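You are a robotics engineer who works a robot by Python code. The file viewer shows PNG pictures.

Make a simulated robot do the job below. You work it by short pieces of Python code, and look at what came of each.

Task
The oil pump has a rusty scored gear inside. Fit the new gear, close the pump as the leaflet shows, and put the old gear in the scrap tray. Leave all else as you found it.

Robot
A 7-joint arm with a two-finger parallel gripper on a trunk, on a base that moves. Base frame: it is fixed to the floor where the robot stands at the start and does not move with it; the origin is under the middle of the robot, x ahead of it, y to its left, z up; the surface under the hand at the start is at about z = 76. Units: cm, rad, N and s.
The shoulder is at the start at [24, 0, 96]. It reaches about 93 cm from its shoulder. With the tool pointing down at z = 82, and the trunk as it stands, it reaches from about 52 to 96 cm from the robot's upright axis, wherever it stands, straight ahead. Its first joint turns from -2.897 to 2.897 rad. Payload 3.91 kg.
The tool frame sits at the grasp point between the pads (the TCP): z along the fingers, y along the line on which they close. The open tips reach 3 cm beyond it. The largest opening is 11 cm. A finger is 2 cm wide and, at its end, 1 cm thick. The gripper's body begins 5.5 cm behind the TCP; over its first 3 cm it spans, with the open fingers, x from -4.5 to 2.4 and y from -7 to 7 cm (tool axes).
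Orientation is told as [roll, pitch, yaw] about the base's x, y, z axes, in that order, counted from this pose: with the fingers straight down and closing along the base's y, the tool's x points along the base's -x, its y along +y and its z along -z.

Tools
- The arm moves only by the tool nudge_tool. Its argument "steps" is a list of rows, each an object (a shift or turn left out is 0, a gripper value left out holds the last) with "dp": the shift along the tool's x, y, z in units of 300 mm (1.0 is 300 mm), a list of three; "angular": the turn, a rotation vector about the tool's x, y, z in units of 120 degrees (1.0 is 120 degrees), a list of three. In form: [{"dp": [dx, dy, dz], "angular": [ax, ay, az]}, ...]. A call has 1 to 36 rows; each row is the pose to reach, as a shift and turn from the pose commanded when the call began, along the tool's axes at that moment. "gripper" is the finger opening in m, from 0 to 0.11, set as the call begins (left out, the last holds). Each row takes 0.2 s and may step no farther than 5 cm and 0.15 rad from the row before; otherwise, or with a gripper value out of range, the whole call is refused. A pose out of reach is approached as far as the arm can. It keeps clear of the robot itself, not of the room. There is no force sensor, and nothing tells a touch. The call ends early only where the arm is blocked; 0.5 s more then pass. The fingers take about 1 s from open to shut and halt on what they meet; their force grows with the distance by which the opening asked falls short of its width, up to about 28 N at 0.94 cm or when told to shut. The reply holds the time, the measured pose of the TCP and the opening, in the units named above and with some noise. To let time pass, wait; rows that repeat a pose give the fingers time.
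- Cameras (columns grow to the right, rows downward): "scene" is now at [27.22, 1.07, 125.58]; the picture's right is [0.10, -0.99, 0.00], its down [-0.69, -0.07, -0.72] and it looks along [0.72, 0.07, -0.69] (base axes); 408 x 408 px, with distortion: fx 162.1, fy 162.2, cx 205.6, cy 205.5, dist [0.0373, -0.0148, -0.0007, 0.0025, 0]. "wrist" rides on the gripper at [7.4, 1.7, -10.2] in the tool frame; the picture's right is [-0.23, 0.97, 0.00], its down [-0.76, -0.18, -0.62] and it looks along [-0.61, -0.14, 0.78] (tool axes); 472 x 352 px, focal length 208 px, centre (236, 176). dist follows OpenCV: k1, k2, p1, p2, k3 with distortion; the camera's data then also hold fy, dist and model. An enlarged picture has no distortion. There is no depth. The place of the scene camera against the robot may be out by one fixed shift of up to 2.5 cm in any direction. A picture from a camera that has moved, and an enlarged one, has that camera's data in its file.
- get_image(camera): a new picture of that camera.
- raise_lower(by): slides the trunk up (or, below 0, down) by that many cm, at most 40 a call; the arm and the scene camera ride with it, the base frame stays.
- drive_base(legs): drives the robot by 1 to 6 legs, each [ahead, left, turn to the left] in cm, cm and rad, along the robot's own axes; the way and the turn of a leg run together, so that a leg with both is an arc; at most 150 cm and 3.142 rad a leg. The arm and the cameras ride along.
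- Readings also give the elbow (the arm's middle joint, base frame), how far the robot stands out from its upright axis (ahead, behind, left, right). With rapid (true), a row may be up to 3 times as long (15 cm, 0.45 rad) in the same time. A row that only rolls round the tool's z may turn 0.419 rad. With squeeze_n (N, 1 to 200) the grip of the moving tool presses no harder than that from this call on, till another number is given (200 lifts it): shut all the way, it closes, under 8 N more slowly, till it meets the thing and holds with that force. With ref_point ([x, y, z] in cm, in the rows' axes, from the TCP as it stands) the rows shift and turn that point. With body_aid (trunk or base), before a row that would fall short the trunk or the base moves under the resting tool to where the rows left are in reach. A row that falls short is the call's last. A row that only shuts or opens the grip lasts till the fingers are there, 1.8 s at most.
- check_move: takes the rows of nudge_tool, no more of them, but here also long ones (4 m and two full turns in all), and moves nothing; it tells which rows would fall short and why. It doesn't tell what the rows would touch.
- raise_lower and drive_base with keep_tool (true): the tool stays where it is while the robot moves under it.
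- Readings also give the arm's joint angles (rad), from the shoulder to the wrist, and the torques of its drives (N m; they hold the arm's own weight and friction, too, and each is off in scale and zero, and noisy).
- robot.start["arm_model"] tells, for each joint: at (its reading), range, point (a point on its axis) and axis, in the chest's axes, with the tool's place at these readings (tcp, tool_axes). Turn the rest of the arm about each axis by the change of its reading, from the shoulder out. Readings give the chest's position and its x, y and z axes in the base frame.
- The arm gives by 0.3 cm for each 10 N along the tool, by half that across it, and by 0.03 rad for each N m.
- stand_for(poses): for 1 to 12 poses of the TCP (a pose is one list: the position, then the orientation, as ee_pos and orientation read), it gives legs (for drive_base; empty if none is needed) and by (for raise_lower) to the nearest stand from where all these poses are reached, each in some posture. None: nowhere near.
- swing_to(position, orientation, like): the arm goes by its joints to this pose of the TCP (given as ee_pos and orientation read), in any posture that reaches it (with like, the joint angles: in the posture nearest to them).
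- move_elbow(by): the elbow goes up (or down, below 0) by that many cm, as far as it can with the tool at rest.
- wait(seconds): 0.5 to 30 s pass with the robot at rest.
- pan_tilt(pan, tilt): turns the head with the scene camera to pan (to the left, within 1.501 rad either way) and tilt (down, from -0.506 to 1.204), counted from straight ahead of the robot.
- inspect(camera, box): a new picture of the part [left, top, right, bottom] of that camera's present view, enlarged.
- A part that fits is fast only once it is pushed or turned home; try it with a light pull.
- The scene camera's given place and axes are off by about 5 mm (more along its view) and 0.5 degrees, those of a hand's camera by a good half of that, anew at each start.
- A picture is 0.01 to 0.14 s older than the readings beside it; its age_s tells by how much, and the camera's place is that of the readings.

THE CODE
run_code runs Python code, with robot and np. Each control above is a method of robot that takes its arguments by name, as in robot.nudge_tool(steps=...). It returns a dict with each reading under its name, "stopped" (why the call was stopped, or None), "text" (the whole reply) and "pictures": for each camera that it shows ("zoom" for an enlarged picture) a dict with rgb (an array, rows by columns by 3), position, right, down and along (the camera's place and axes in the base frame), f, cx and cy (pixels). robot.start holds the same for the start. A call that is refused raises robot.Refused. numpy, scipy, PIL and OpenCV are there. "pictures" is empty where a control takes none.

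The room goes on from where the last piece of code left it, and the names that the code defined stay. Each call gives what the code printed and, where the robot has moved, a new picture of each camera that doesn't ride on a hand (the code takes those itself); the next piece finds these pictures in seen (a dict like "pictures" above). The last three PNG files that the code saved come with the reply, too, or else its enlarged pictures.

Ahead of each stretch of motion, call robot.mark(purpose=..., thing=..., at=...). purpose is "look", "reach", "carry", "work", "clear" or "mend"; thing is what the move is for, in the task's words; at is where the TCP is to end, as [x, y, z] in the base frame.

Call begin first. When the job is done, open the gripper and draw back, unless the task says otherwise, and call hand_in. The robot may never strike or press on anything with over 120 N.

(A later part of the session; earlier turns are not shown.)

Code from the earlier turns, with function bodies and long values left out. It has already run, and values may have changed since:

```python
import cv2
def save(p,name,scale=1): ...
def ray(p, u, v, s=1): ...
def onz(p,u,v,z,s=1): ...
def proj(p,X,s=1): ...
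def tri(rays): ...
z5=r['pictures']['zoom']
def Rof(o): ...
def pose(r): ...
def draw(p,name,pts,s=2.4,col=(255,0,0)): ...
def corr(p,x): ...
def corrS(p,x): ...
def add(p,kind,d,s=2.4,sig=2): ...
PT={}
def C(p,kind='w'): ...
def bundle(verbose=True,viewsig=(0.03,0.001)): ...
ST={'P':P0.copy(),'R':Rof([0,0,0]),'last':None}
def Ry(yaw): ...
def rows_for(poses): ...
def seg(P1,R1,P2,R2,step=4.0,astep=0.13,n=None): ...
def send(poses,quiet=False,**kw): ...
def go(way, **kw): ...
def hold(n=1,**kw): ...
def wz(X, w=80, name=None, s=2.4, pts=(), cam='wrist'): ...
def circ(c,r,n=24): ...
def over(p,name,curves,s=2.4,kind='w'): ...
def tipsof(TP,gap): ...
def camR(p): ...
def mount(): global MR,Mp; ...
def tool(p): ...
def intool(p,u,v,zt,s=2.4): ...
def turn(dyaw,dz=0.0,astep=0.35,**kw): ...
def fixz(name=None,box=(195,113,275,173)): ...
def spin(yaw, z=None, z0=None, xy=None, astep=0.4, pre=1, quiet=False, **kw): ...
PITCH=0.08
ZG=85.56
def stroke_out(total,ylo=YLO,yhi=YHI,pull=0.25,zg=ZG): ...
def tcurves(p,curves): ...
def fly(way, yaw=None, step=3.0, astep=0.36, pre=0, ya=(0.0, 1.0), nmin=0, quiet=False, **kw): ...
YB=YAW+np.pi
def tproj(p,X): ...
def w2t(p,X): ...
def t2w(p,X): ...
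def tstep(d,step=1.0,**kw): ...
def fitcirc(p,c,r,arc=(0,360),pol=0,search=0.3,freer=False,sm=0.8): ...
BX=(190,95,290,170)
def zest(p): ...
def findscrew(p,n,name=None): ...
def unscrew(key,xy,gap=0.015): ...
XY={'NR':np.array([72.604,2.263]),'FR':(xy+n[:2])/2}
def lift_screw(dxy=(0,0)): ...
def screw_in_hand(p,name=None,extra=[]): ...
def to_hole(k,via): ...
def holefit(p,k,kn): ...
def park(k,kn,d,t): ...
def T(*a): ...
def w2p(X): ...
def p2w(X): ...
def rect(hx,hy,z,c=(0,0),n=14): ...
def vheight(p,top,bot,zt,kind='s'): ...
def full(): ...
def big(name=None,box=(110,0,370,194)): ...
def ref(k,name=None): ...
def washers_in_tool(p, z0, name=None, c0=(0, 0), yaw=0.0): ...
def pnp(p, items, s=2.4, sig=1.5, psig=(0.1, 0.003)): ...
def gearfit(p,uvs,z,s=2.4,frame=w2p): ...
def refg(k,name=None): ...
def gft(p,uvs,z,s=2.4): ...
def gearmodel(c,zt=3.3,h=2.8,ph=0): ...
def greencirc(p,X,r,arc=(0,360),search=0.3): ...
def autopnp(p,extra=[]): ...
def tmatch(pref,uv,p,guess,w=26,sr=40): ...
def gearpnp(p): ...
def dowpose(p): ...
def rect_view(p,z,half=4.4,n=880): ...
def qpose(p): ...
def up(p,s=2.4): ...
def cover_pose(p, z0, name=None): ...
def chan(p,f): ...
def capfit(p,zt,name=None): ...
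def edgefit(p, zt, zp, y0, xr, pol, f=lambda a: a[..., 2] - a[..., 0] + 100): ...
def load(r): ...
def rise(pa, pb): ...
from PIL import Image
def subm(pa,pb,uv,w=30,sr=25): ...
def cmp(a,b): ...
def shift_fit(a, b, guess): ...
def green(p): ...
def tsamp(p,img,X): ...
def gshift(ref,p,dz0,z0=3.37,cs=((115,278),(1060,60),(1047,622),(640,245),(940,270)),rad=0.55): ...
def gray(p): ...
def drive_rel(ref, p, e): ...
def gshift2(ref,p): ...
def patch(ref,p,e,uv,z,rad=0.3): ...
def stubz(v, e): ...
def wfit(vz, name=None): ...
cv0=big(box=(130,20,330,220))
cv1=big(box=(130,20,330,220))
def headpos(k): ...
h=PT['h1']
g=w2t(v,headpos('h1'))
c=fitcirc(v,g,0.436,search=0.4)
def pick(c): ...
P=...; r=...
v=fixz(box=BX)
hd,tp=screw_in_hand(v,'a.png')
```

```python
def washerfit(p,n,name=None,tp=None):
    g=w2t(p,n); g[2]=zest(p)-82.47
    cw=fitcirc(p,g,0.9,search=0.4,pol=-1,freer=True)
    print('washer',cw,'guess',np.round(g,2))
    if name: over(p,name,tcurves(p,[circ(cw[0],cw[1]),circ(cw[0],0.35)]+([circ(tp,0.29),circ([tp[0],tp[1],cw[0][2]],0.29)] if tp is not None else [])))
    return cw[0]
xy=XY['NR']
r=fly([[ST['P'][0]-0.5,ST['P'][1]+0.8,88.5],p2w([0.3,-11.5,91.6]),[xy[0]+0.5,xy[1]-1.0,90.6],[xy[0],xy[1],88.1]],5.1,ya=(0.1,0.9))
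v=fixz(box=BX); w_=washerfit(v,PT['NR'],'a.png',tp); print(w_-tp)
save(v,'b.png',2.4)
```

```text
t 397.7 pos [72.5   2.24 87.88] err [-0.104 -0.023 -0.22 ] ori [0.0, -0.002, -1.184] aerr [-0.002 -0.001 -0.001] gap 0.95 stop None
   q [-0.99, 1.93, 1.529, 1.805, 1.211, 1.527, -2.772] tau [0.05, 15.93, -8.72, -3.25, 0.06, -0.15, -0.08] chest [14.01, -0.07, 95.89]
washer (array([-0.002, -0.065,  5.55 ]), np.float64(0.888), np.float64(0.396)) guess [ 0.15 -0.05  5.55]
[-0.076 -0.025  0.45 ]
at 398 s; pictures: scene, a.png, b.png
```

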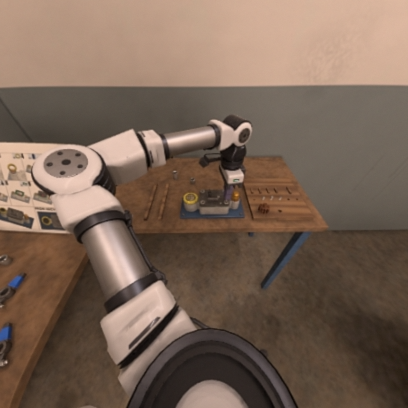

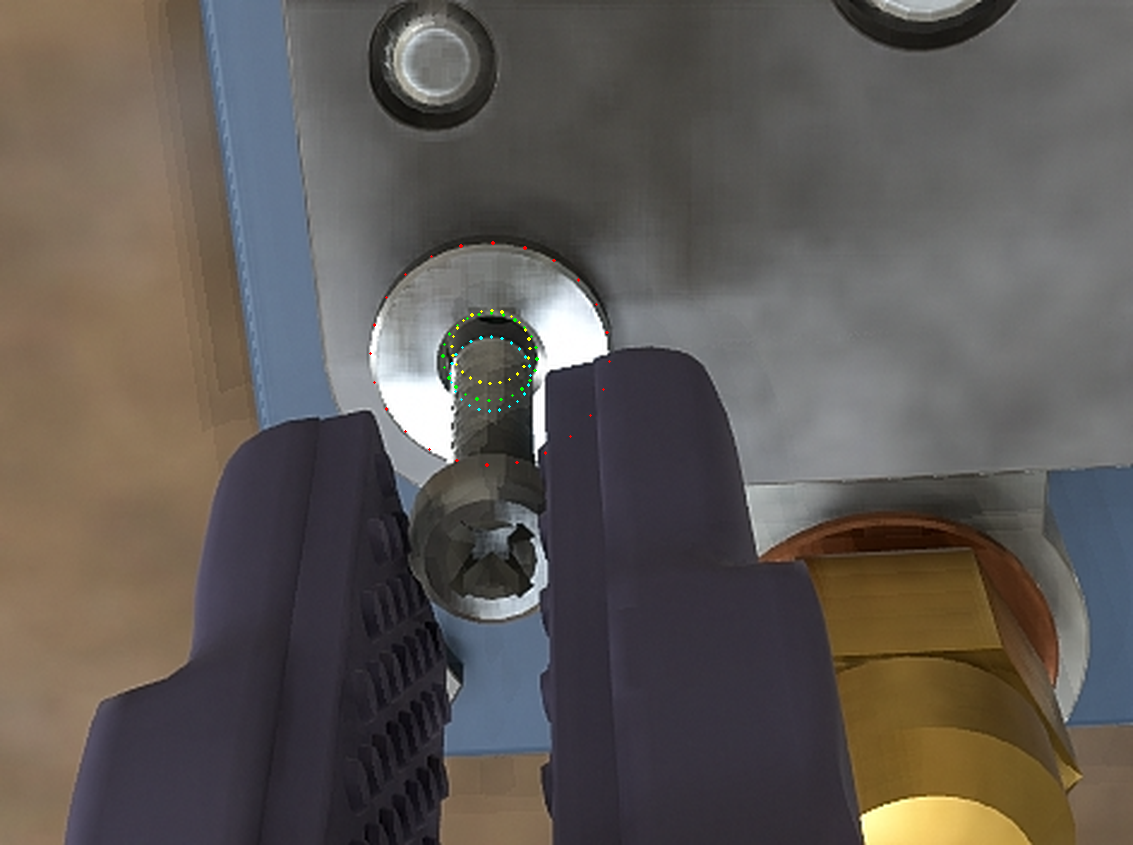

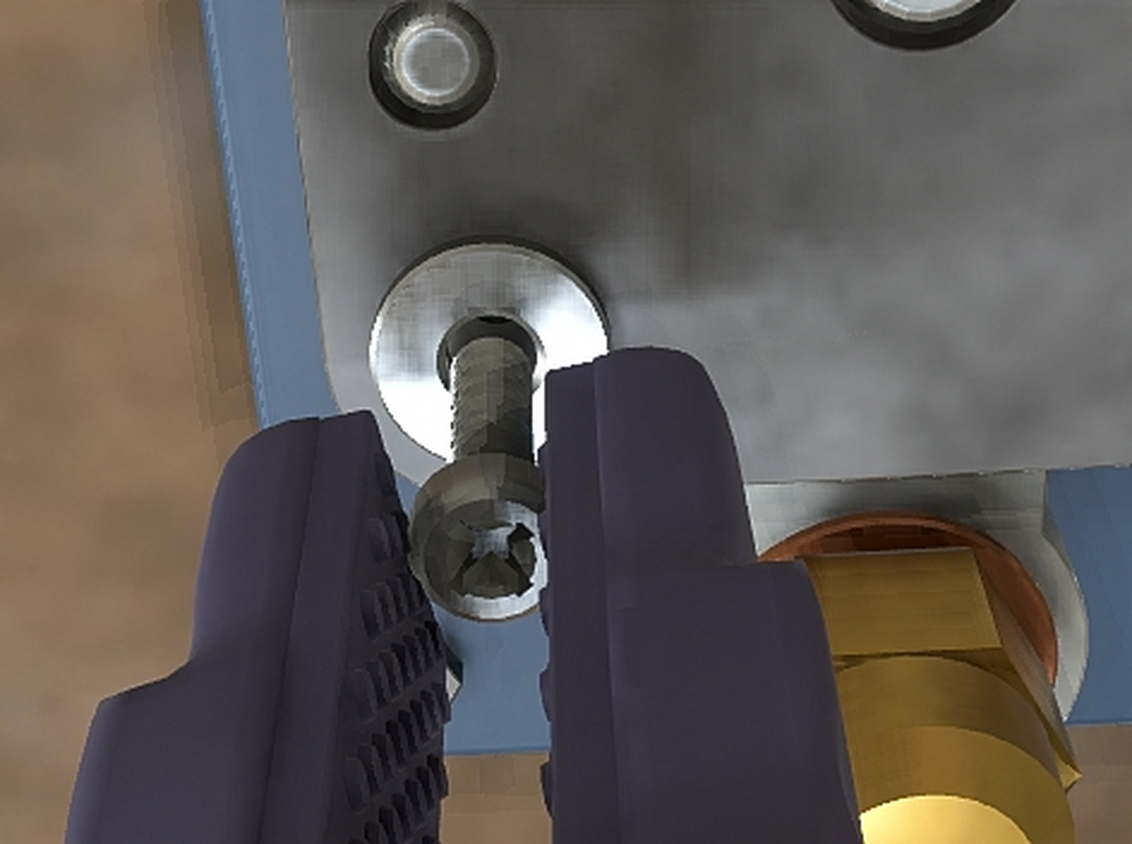

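```python
P=ST['P']+ST['R']@np.array([-0.04,-0.02,0])
r=go([([P[0],P[1],87.2],None,0.23)]); print(load(r))
v=fixz(box=BX); w1_=washerfit(v,PT['NR'],'a.png',tp); h1_=fitcirc(v,hd,0.436,arc=(-170,30),search=0.2); print(h1_)
if load(r)>23 and np.linalg.norm(h1_[0]-hd)<0.06:
    r=go([([P[0],P[1],85.95],None,0.32)]); print(load(r))
    v=fixz(box=BX); w1_=washerfit(v,PT['NR'],'b.png'); h1_=fitcirc(v,hd,0.436,arc=(-170,30),search=0.2); print(h1_)
    s=wz(PT['NR'],24,'c.png',cam='scene')
```

```text
t 398.8 pos [72.5   2.31 87.17] err [-0.101  0.092 -0.03 ] ori [0.002, -0.002, -1.184] aerr [-0.001 -0.003 -0.001] gap 0.95 stop None
   q [-0.99, 1.922, 1.541, 1.812, 1.222, 1.515, -2.775] tau [-0.11, 14.71, -8.48, -3.5, 0.21, -0.15, -0.1] chest [14.01, -0.07, 95.89]
23.19
washer (array([ 0.017, -0.031,  4.743]), np.float64(0.88), np.float64(0.355)) guess [0.06 0.   4.74]
(array([ 0.01, -0.1 ,  2.56]), np.float64(0.436), np.float64(0.368))
at 399 s; pictures: scene, a.png
```

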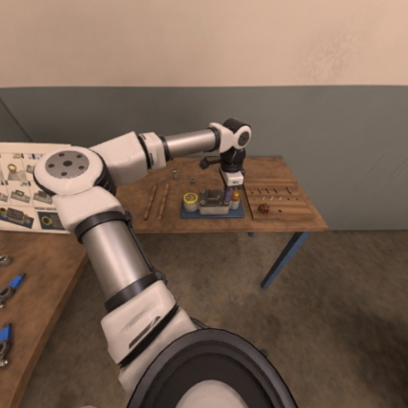

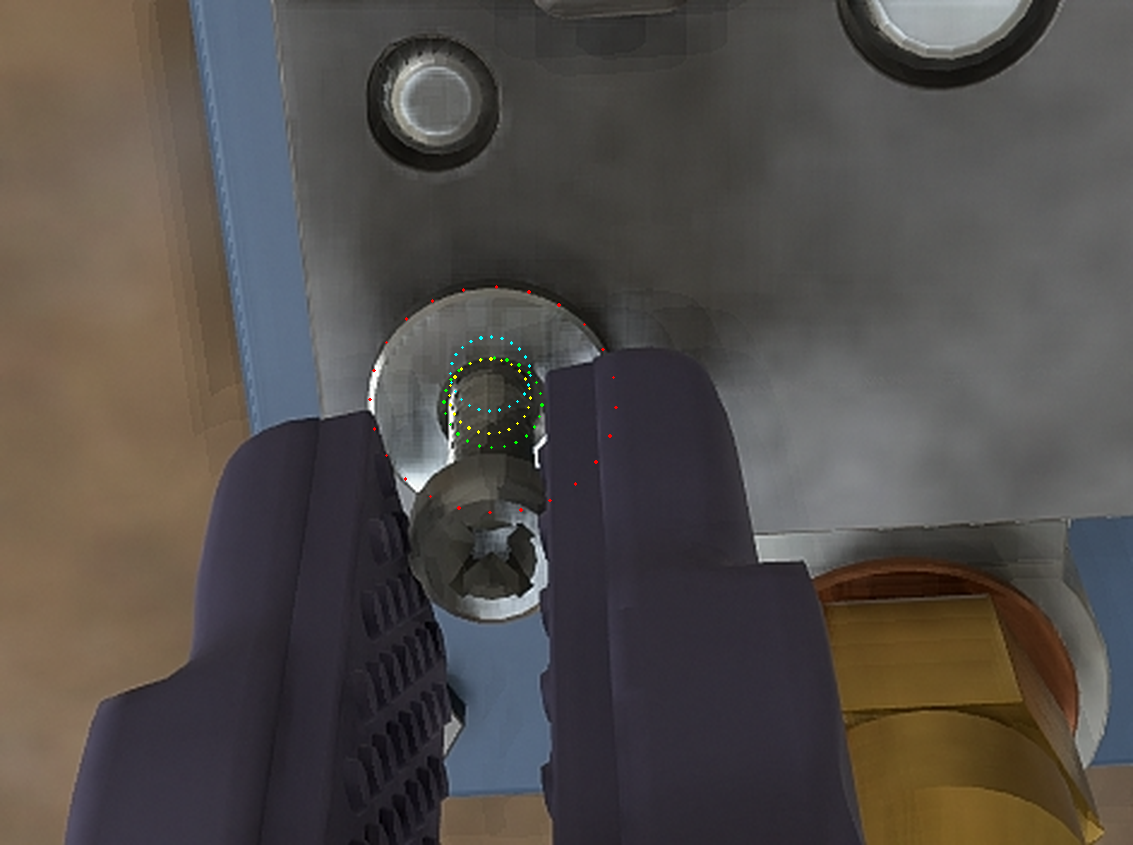

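```python
vA=v
r=go([([P[0],P[1],86.4],None,0.4),([P[0],P[1],85.88],None,0.18)]); print(load(r))
v=fixz(box=BX); w1_=washerfit(v,PT['NR'],'a.png'); print(subm(vA,v,(490,560),w=45,sr=25))
s=wz(PT['NR'],24,'b.png',cam='scene')
```

```text
t 400.0 pos [72.6   2.27 85.86] err [-0.001  0.052 -0.02 ] ori [0.002, -0.001, -1.184] aerr [-0.    -0.002 -0.001] gap 0.95 stop None
   q [-0.986, 1.909, 1.562, 1.822, 1.243, 1.496, -2.78] tau [0.68, 14.23, -6.91, -2.9, 0.09, -0.36, -0.09] chest [14.0, -0.06, 95.89]
21.14
washer (array([ 0.001, -0.079,  3.443]), np.float64(0.932), np.float64(0.173)) guess [ 0.12 -0.04  3.44]
[-0.29 -1.94  0.95]
at 400 s; pictures: scene, a.png, b.png
```

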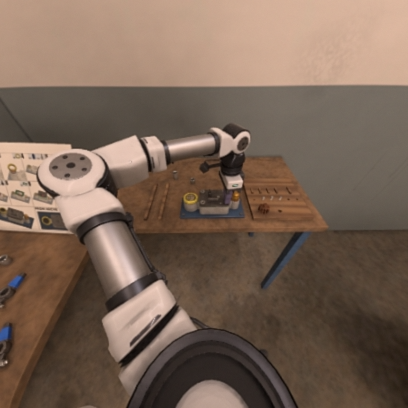

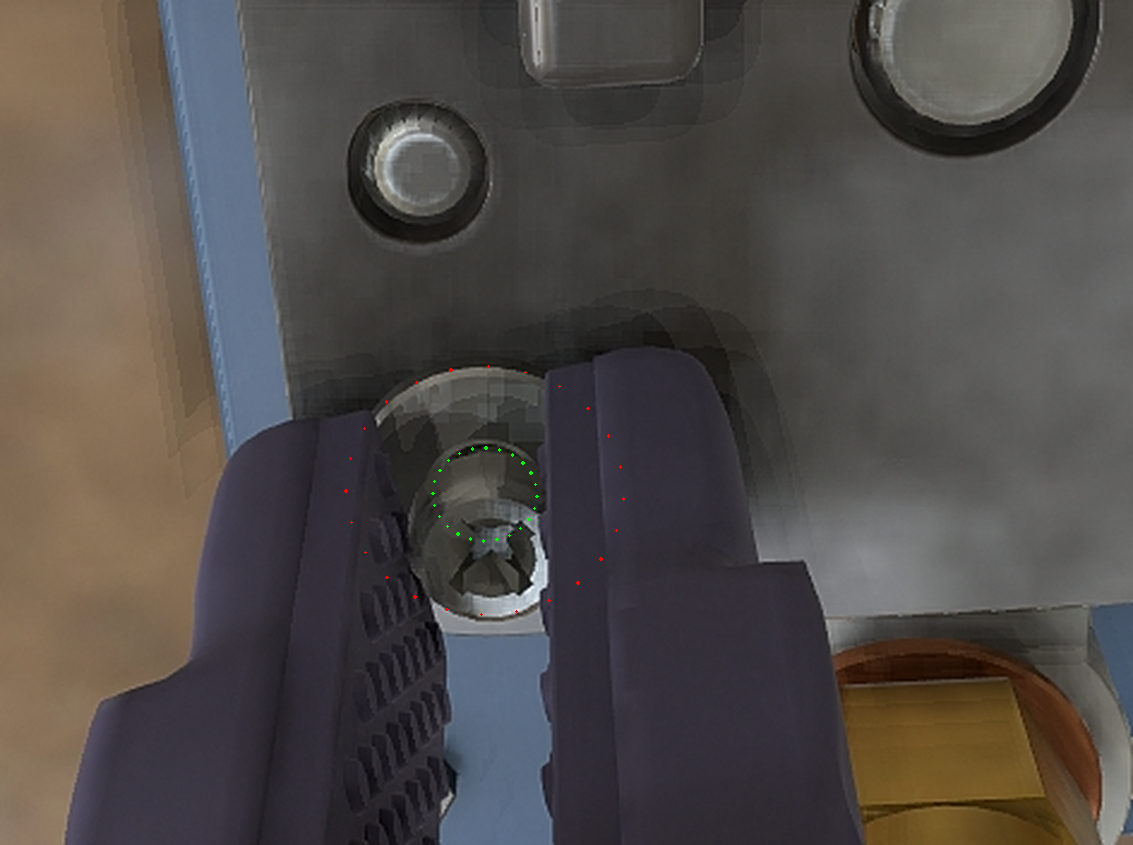

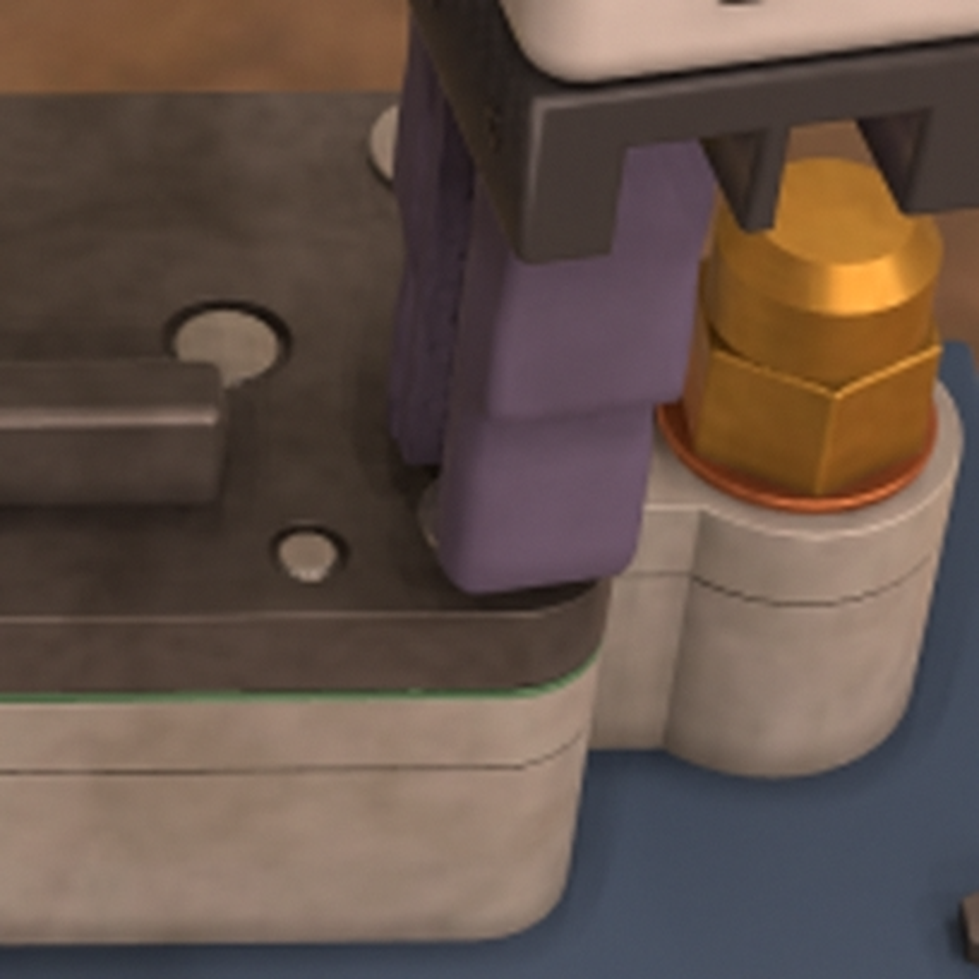

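```python
def headcrop(p,zt=2.56,half=0.95,n=190):
    xs=np.linspace(-half,half,n); Y,X=np.meshgrid(xs,-xs); T=np.stack([X,Y,np.full_like(X,zt)],-1)
    P,R=tool(p); q=C(p); d=(T@R.T+P)-q['position']; zc=d@q['along']
    u=q['cx']+q['f']*(d@q['right'])/zc; v=q['cy']+q['f']*(d@q['down'])/zc
    return cv2.remap(np.asarray(p['rgb']).astype(np.uint8),u.astype(np.float32),v.astype(np.float32),cv2.INTER_CUBIC)
HB=(205,125,265,170)
def montage(pairs,name):
    rows=[np.hstack([cv2.resize(headcrop(p[i]),(285,285),interpolation=cv2.INTER_CUBIC) for p in pairs]) for i in range(len(pairs[0]))]
    Image.fromarray(np.vstack(rows)).save(name)
def zturn(tot): return max(ZG+0.40-PITCH*tot/2/np.pi,ZG-0.02)
def stroke(S,first=False,ylo=None):
    lo=S['lo'] if ylo is None else ylo
    if not first:
        r=spin(S['hi'],z0=zturn(S['tot']),xy=S['xy'],gripper=S['gap'],quiet=True)
        if r['stopped']: print(r['text']); return False
    a=fixz(box=HB); S['tot']+=ST['yaw']-lo
    r=spin(lo,z=zturn(S['tot'])-(0.08 if first else 0.04),xy=S['xy'] if first else None,pre=0 if first else 1,gripper=0.0,quiet=True); b=fixz(box=HB); S['pics'].append((a,b))
    print('turns %.2f'%(S['tot']/2/np.pi),'t',r['t'],'e %.2f'%(r['ee_pos'][2]-ST['P'][2]),r['ee_pos'],r['finger_gap'],'load %.1f'%load(r),'tau7',r['joint torques'][6],'q7',r['joint angles'][6],r['stopped'])
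    return 0.85<r['finger_gap']<1.1 and not r['stopped']
SS={}
S=SS['NR']=dict(hi=5.1,lo=-0.5,gap=0.015,tot=0.0,xy=XY['NR'],pics=[])
robot.mark(purpose='work',thing='NR cover screw',at=[XY['NR'][0],XY['NR'][1],ZG])
ok=stroke(S,first=True)
if ok: ok=stroke(S)
montage(S['pics'],'a.png'); v=fixz('b.png',box=BX); s=wz(PT['NR'],24,'c.png',cam='scene')
```

```text
turns 0.89 t 403.5 e 0.04 [72.62, 2.26, 85.85] 0.95 load 25.5 tau7 -0.1 q7 2.766 None
turns 1.78 t 411.6 e 0.01 [72.62, 2.35, 85.79] 0.97 load 23.3 tau7 -0.08 q7 2.763 None
at 412 s; pictures: scene, a.png, b.png, c.png
```

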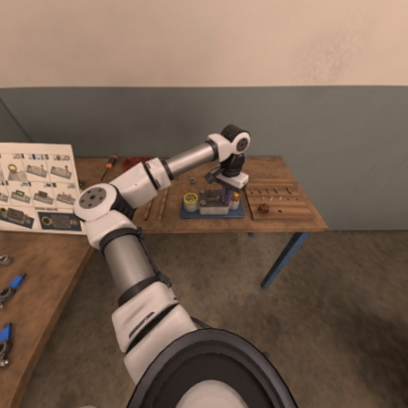

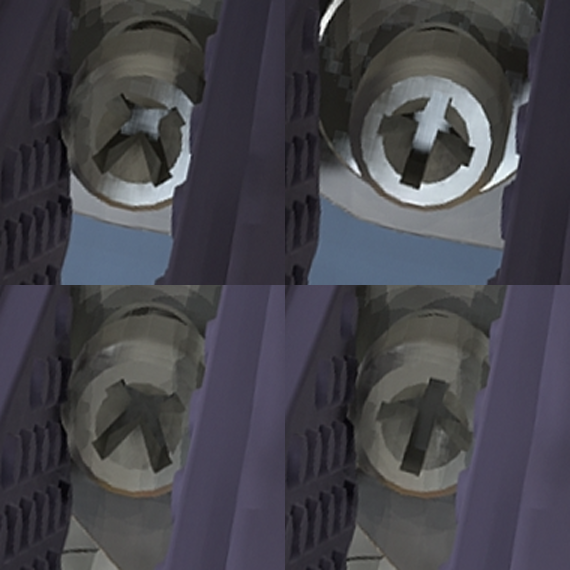

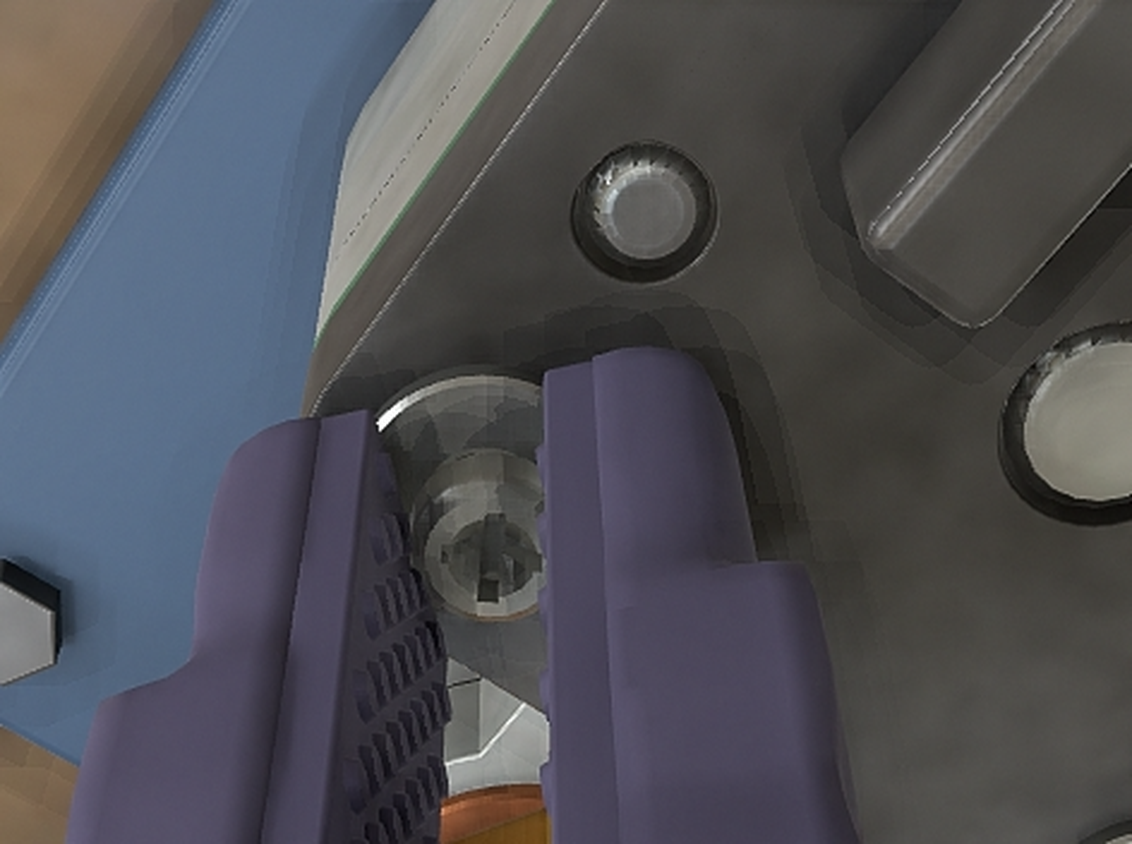

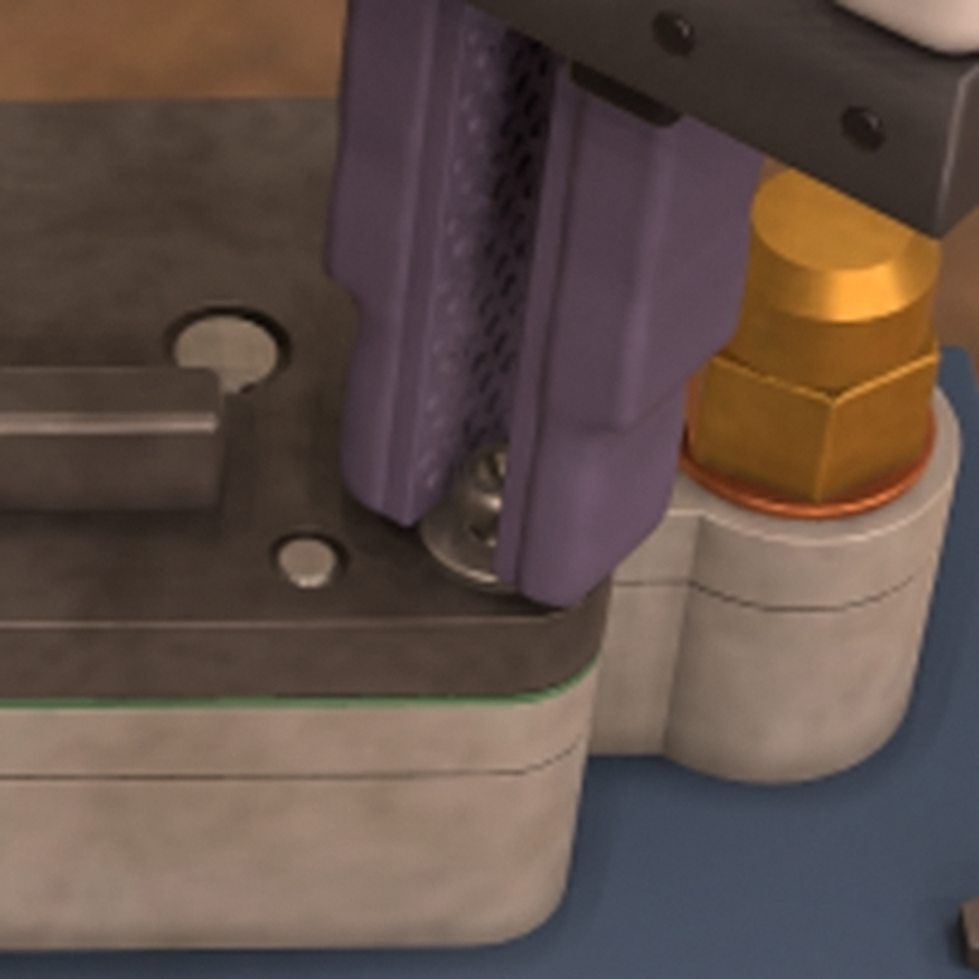

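```python
for i in range(4):
    if ok: ok=stroke(S)
montage(S['pics'],'a.png'); v=fixz('b.png',box=BX); s=wz(PT['NR'],24,'c.png',cam='scene')
```

```text
turns 2.67 t 419.3 e -0.05 [72.61, 2.13, 85.66] 0.98 load 25.4 tau7 -0.06 q7 2.758 None
turns 3.57 t 427.2 e 0.01 [72.65, 2.11, 85.64] 0.97 load 24.5 tau7 -0.15 q7 2.761 None
turns 4.46 t 434.7 e 0.06 [72.66, 2.11, 85.62] 0.95 load 22.6 tau7 -0.08 q7 2.758 None
turns 5.35 t 442.9 e -0.04 [72.69, 2.27, 85.46] 0.95 load 22.1 tau7 -0.11 q7 2.759 None
at 443 s; pictures: scene, a.png, b.png, c.png
```

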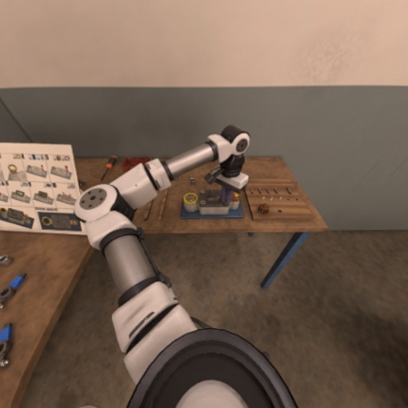

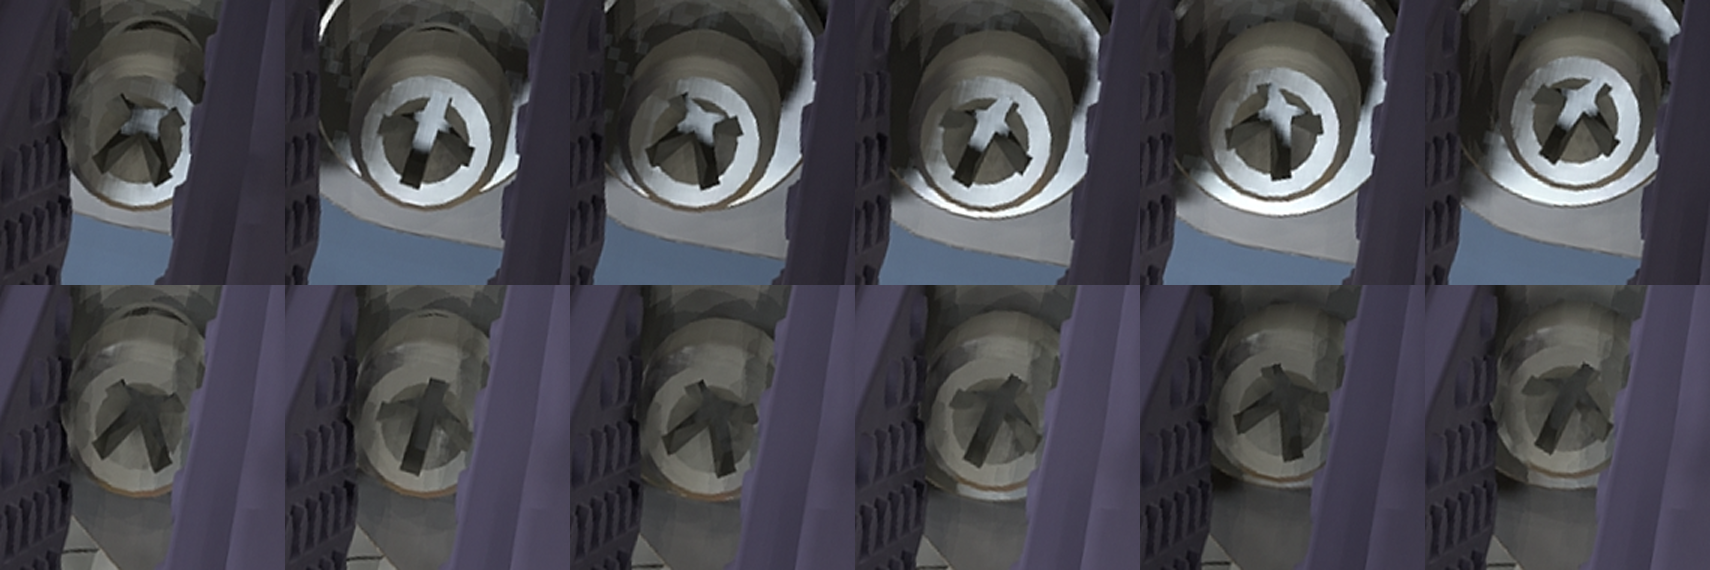

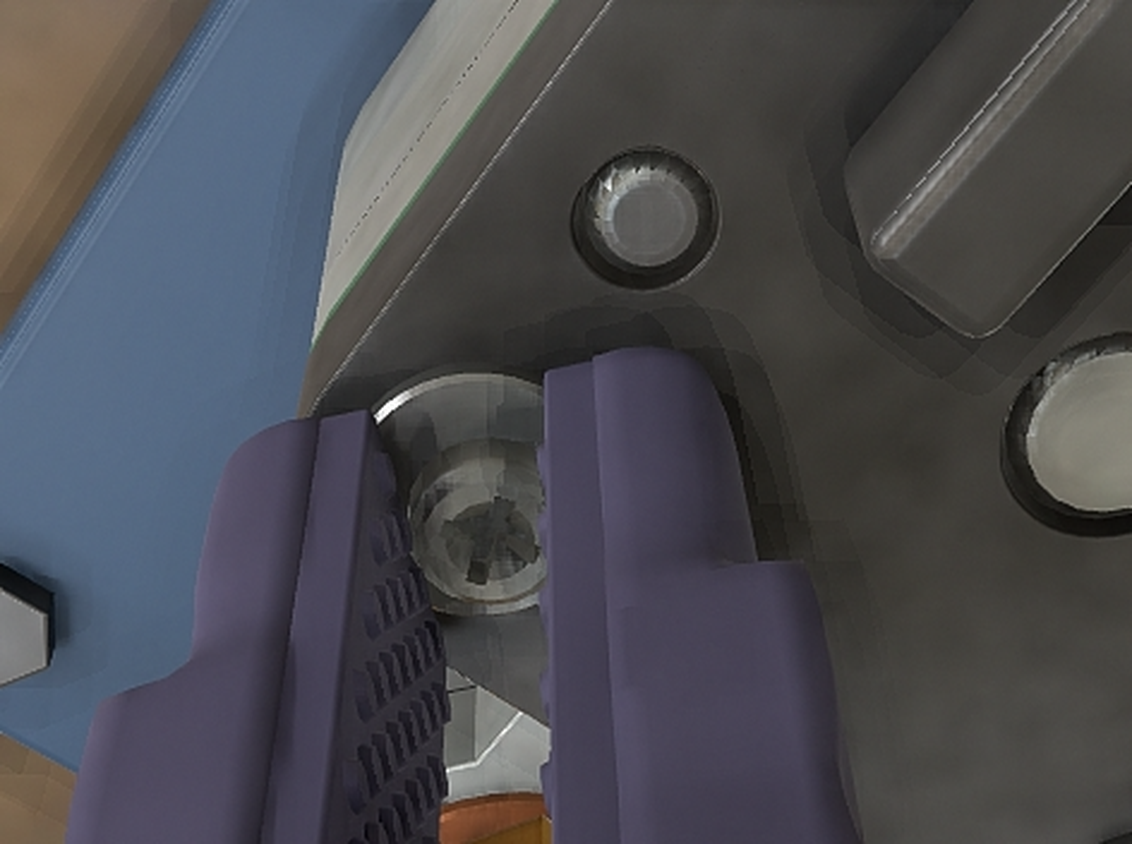

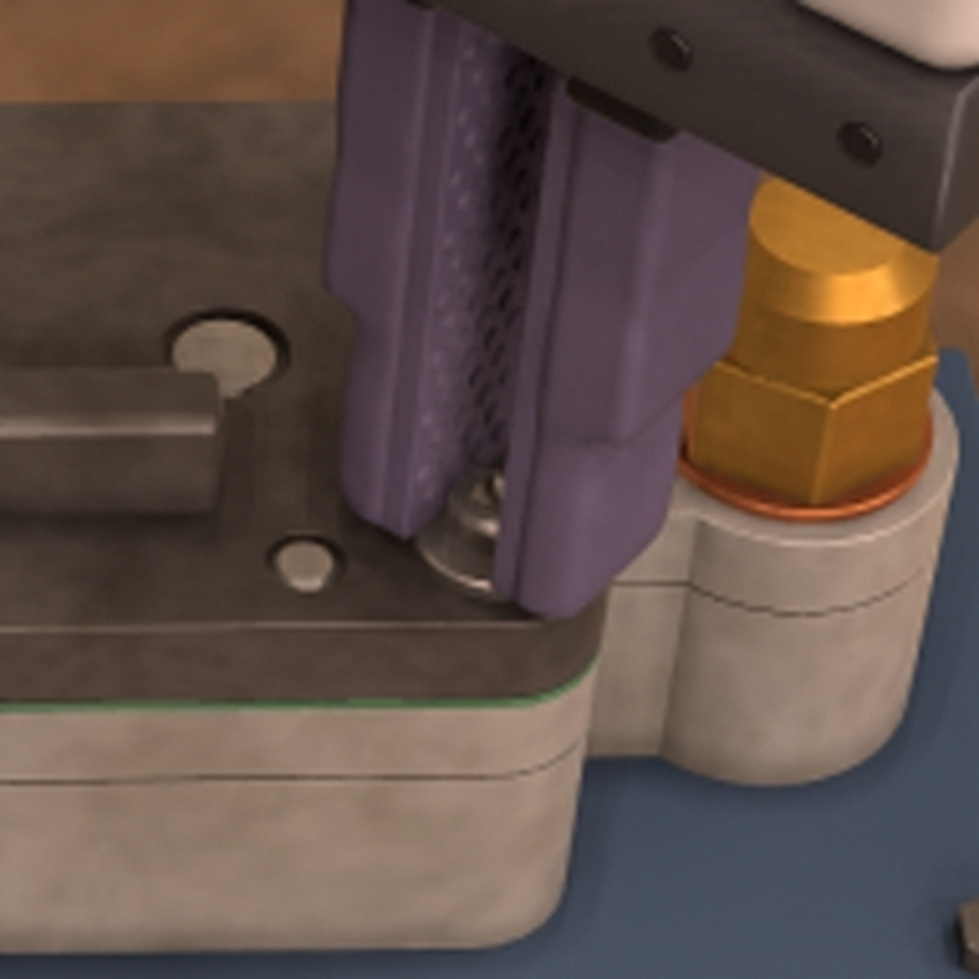

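```python
S['hi']=1.9
ok=stroke(S)
def montage(pairs,name,n=380):
    rows=[np.hstack([cv2.resize(headcrop(p[i],2.66),(n,n),interpolation=cv2.INTER_CUBIC) for p in pairs]) for i in range(len(pairs[0]))]
    Image.fromarray(np.clip(np.vstack(rows)*1.5,0,255).astype(np.uint8)).save(name)
montage(S['pics'][-3:],'a.png')
```

```text
turns 5.73 t 447.6 e -0.04 [72.64, 2.3, 85.46] 0.96 load 23.1 tau7 -0.06 q7 2.761 None
at 448 s; pictures: scene, a.png
```

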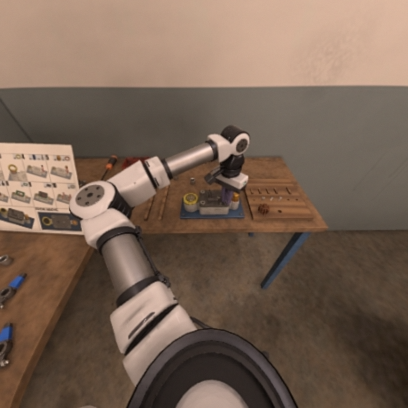

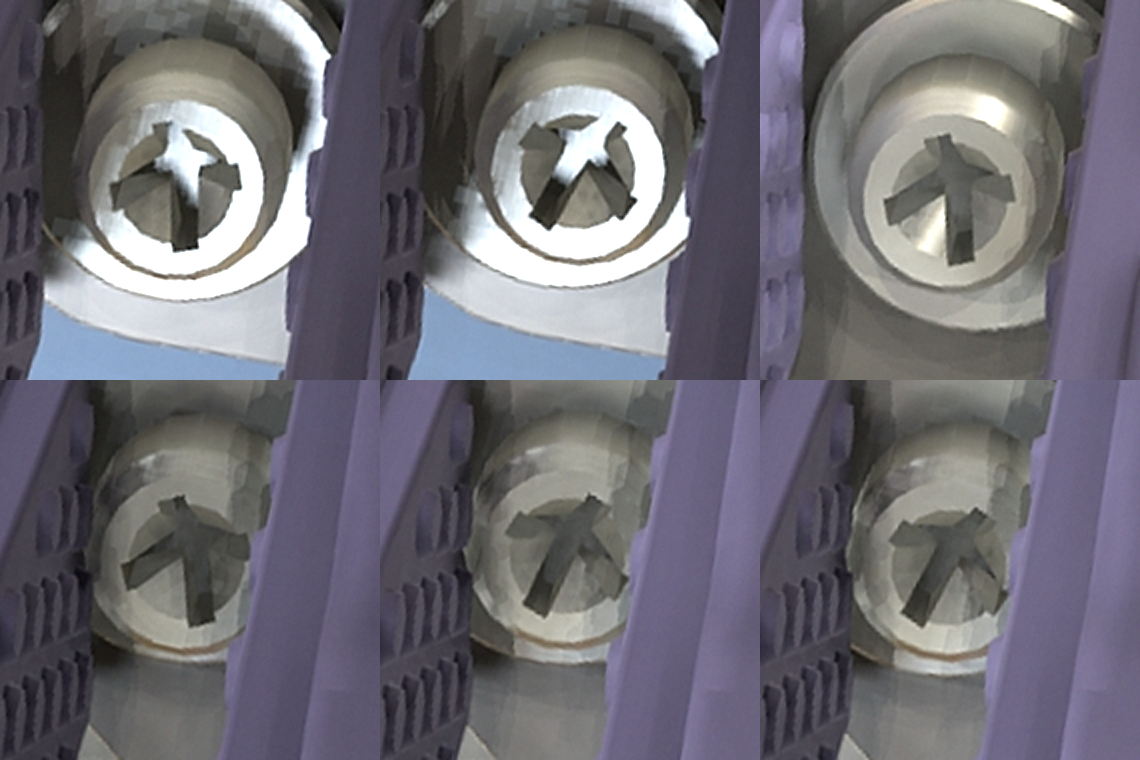

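```python
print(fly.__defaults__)
YK=2.45
P=ST['P'].copy(); h=PT['h3']
robot.mark(purpose='reach',thing='FL cover screw',at=[h[0],h[1],81.7])
r=fly([[P[0],P[1],87.5],[P[0]+1.5,P[1]-2,90.0],[h[0]-2.0,h[1]+4.0,88.5],[h[0],h[1],82.9]],YK,astep=0.145,pre=1,gripper=0.019)
v=fixz(box=BX); g=w2t(v,headpos('h3')); g[2]=zest(v)-79.12; c=fitcirc(v,g,0.436,search=0.4); print(g,c); over(v,'a.png',tcurves(v,[circ(c[0],c[1])]))
s=wz(p2w([0,0,82]),45,'b.png',cam='scene'); save(z5,'c.png',2.4)
```

```text
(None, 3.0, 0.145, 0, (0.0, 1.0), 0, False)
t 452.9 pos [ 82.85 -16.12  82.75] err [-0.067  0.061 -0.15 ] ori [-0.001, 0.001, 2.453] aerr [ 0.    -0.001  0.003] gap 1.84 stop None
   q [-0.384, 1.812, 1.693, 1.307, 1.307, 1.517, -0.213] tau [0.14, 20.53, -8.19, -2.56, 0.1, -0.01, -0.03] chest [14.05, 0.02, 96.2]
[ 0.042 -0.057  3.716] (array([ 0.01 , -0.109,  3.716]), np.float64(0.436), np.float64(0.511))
at 453 s; pictures: scene, a.png, b.png, c.png
```

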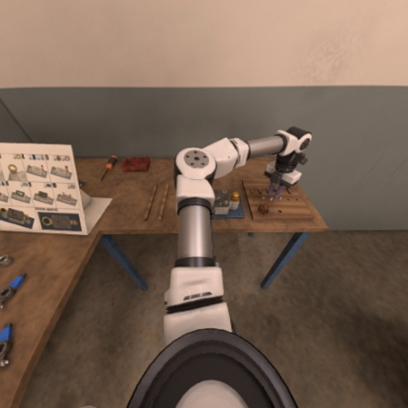

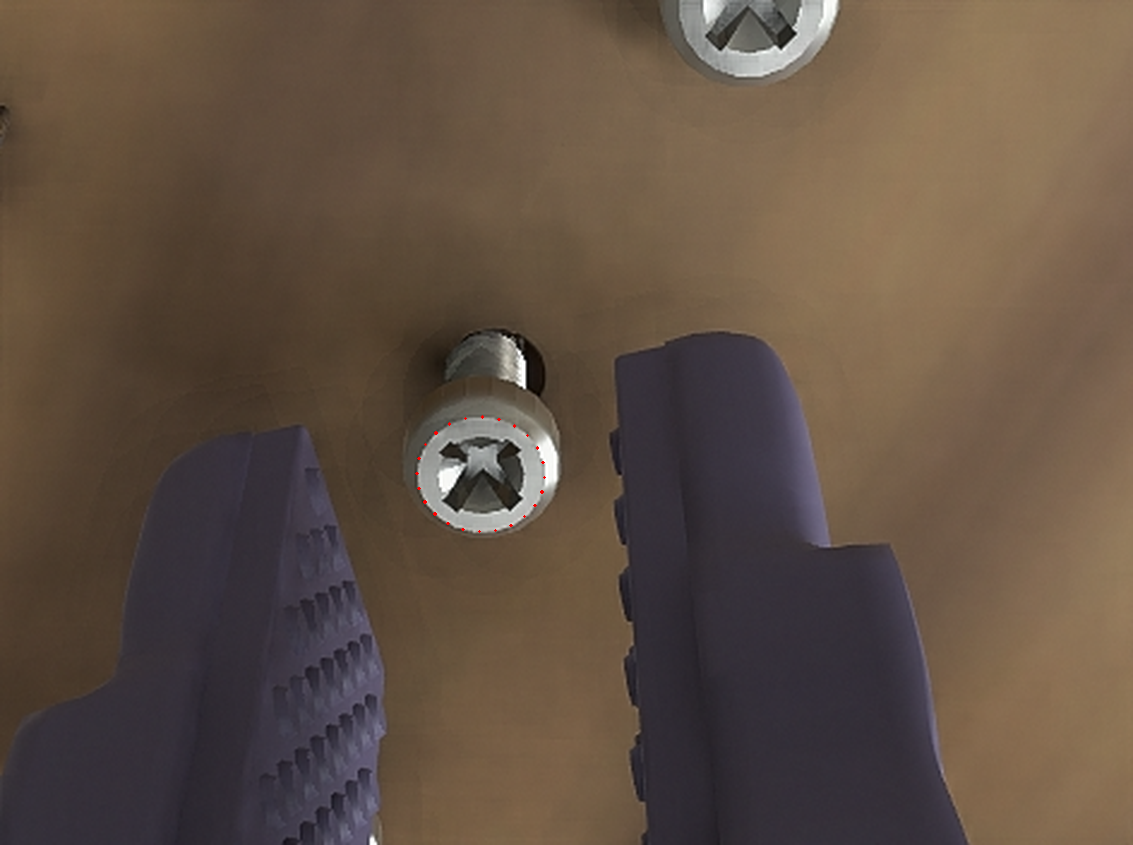

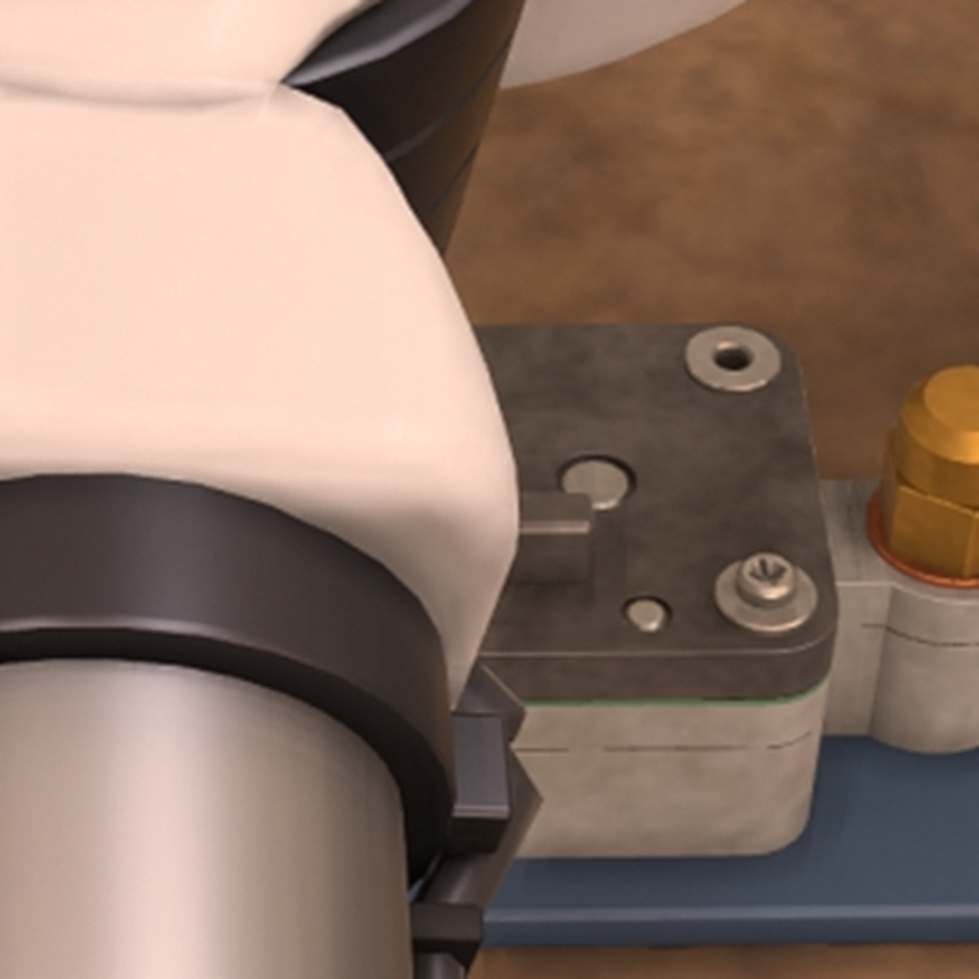

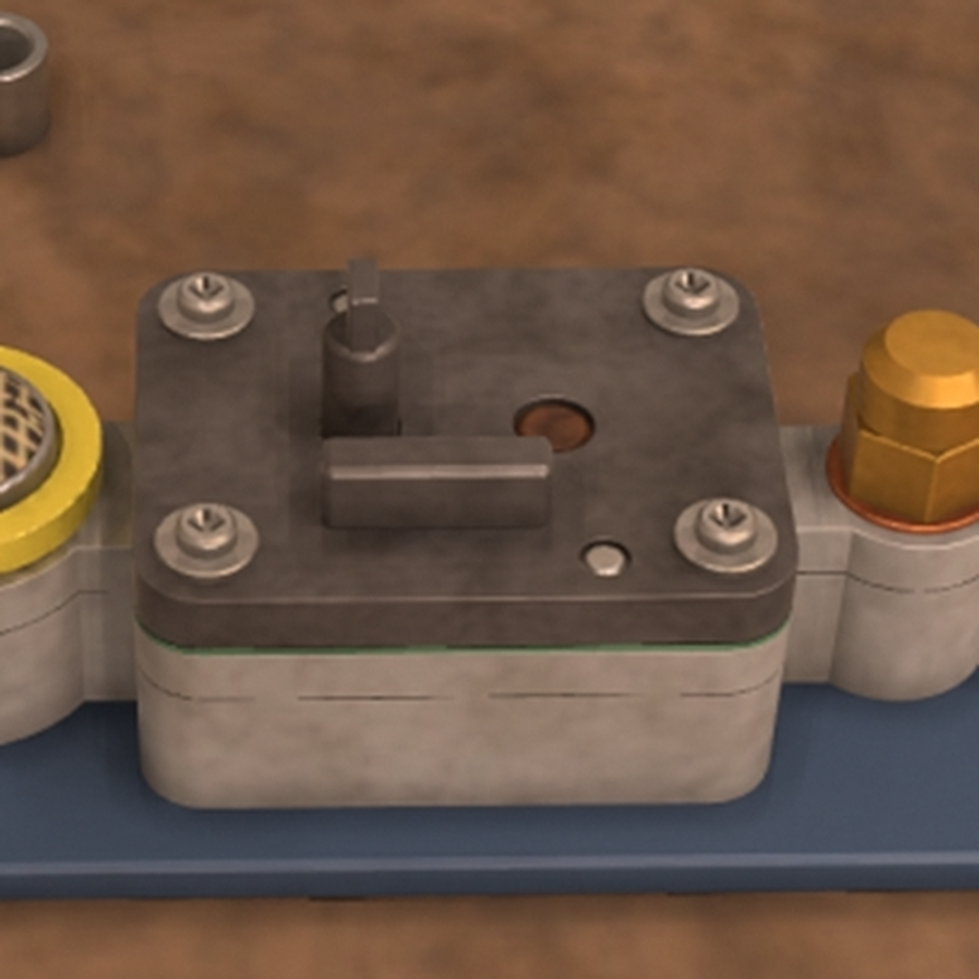

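```python
sNR=s
def srect(p,X0,half=1.6,n=480):
    # view of the plane through X0 facing the scene camera
    q=C(p,'s'); a=X0-q['position']; a/=np.linalg.norm(a); rt=np.cross(a,[0,0,1]); rt/=np.linalg.norm(rt); dn=np.cross(a,rt)
    xs=np.linspace(-half,half,n); U,V=np.meshgrid(xs,xs); W=X0+U[...,None]*rt+V[...,None]*dn
    d=W-q['position']; zc=d@q['along']; u=q['cx']+q['f']*(d@q['right'])/zc; v=q['cy']+q['f']*(d@q['down'])/zc
    return cv2.remap(np.asarray(p['rgb']).astype(np.uint8),u.astype(np.float32),v.astype(np.float32),cv2.INTER_CUBIC)
X0=p2w([-3.1,-3.6,82.4]); A=srect(z5,X0,2.4,720); B=srect(sNR,X0,2.4,720)
def mt(A,B,uv,w=50,sr=40):
    u,v=uv; R_=cv2.matchTemplate(B[v-w-sr:v+w+sr,u-w-sr:u+w+sr],A[v-w:v+w,u-w:u+w],cv2.TM_CCOEFF_NORMED); _,m,_,(x,y)=cv2.minMaxLoc(R_); return (x-sr)/150,(y-sr)/150,round(m,2)
Image.fromarray(np.hstack([A,B])).save('a.png'); print(z5['position'],sNR['position'])
```

```text
[ 26.86   2.   125.1 ] [ 26.85   2.01 125.4 ]
at 453 s; pictures: a.png
```

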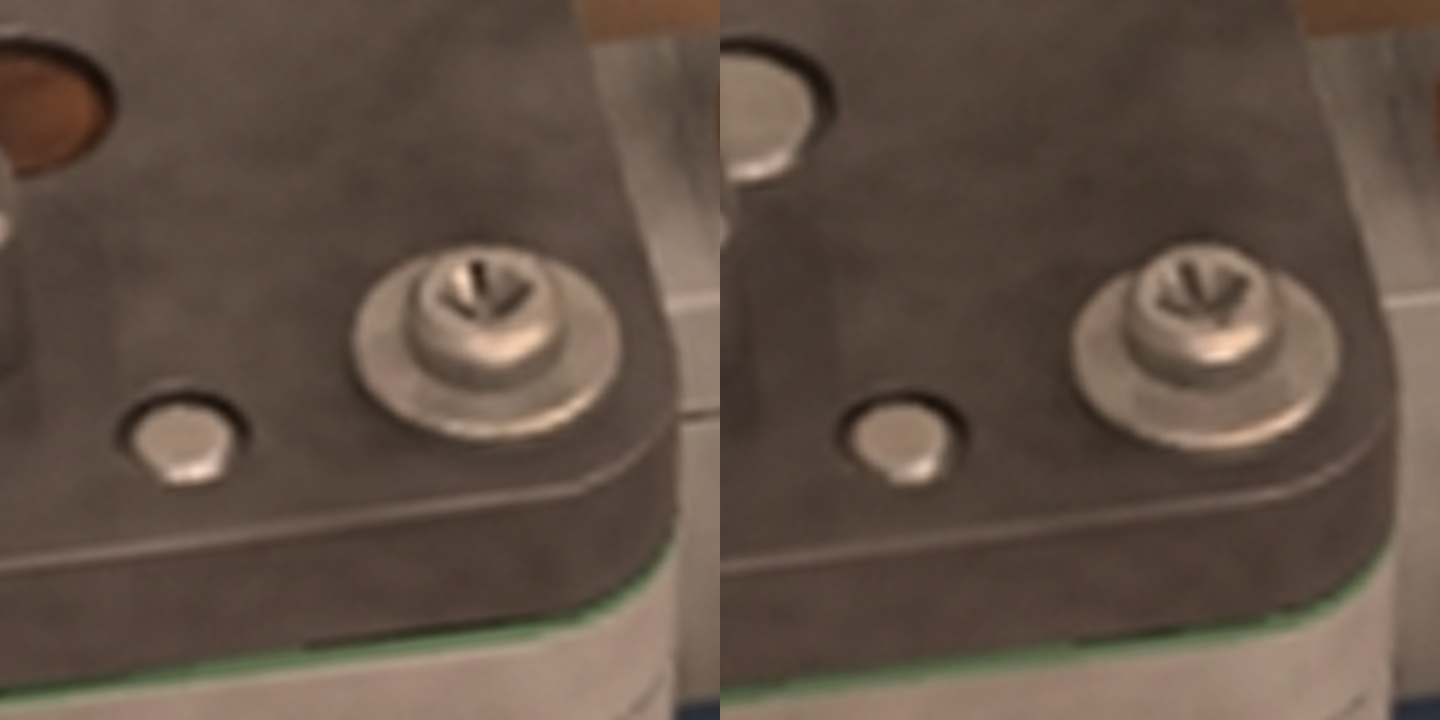

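```python
r=pick(c[0])
def fetch(key,yaw,via):
    xy=XY[key]; robot.mark(purpose='carry',thing=key+' cover screw',at=[xy[0],xy[1],85.98])
    P=ST['P'].copy(); go([(P+[0,0,0.4],None,0.4),(P+[0,0,1.2],None,0.8),(P+[0,0,3.0],None,1.8)],quiet=True)
    v=fixz(box=BX); hd,tp=screw_in_hand(v,'a.png')
    r=fly([[P[0]-0.5,P[1]+0.8,88.5]]+via+[[xy[0],xy[1],88.1]],yaw,ya=(0.0,0.97))
    v=fixz(box=BX); w_=washerfit(v,PT[key],'b.png',tp); print(w_-tp); return hd,tp,w_,v
if 0.88<r['finger_gap']<1.06:
    hd,tp,w_,vA=fetch('FL',5.3,[p2w([4.0,-12,92.0]),p2w([4.2,0,92.0]),p2w([3.3,4.2,90.2])])
```

```text
t 454.3 pos [ 83.04 -16.08  81.51] err [ 0.088  0.032 -0.17 ] ori [0.0, 0.001, 2.45] aerr [-0.001 -0.001 -0.   ] gap 0.96 stop None
   q [-0.386, 1.796, 1.703, 1.311, 1.318, 1.501, -0.211] tau [0.24, 20.19, -8.18, -2.37, 0.1, -0.05, -0.07] chest [14.06, 0.01, 96.19]
head (array([-0.014, -0.028,  2.56 ]), np.float64(0.436), np.float64(0.557)) tip (array([0.042, 0.016, 5.1  ]), np.float64(0.29), np.float64(0.348))
t 459.9 pos [76.64 12.22 88.  ] err [-0.08 -0.17 -0.1 ] ori [0.003, -0.002, -0.985] aerr [-0.    -0.004 -0.002] gap 0.96 stop None
   q [-1.049, 1.953, 1.628, 1.59, 1.192, 1.51, -2.676] tau [0.14, 16.34, -8.0, -3.41, 0.19, -0.23, -0.02] chest [14.06, 0.01, 96.16]
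washer (array([0.1  , 0.003, 5.557]), np.float64(0.888), np.float64(0.431)) guess [ 0.21 -0.12  5.56]
[ 0.058 -0.013  0.457]
at 460 s; pictures: scene, a.png, b.png
```

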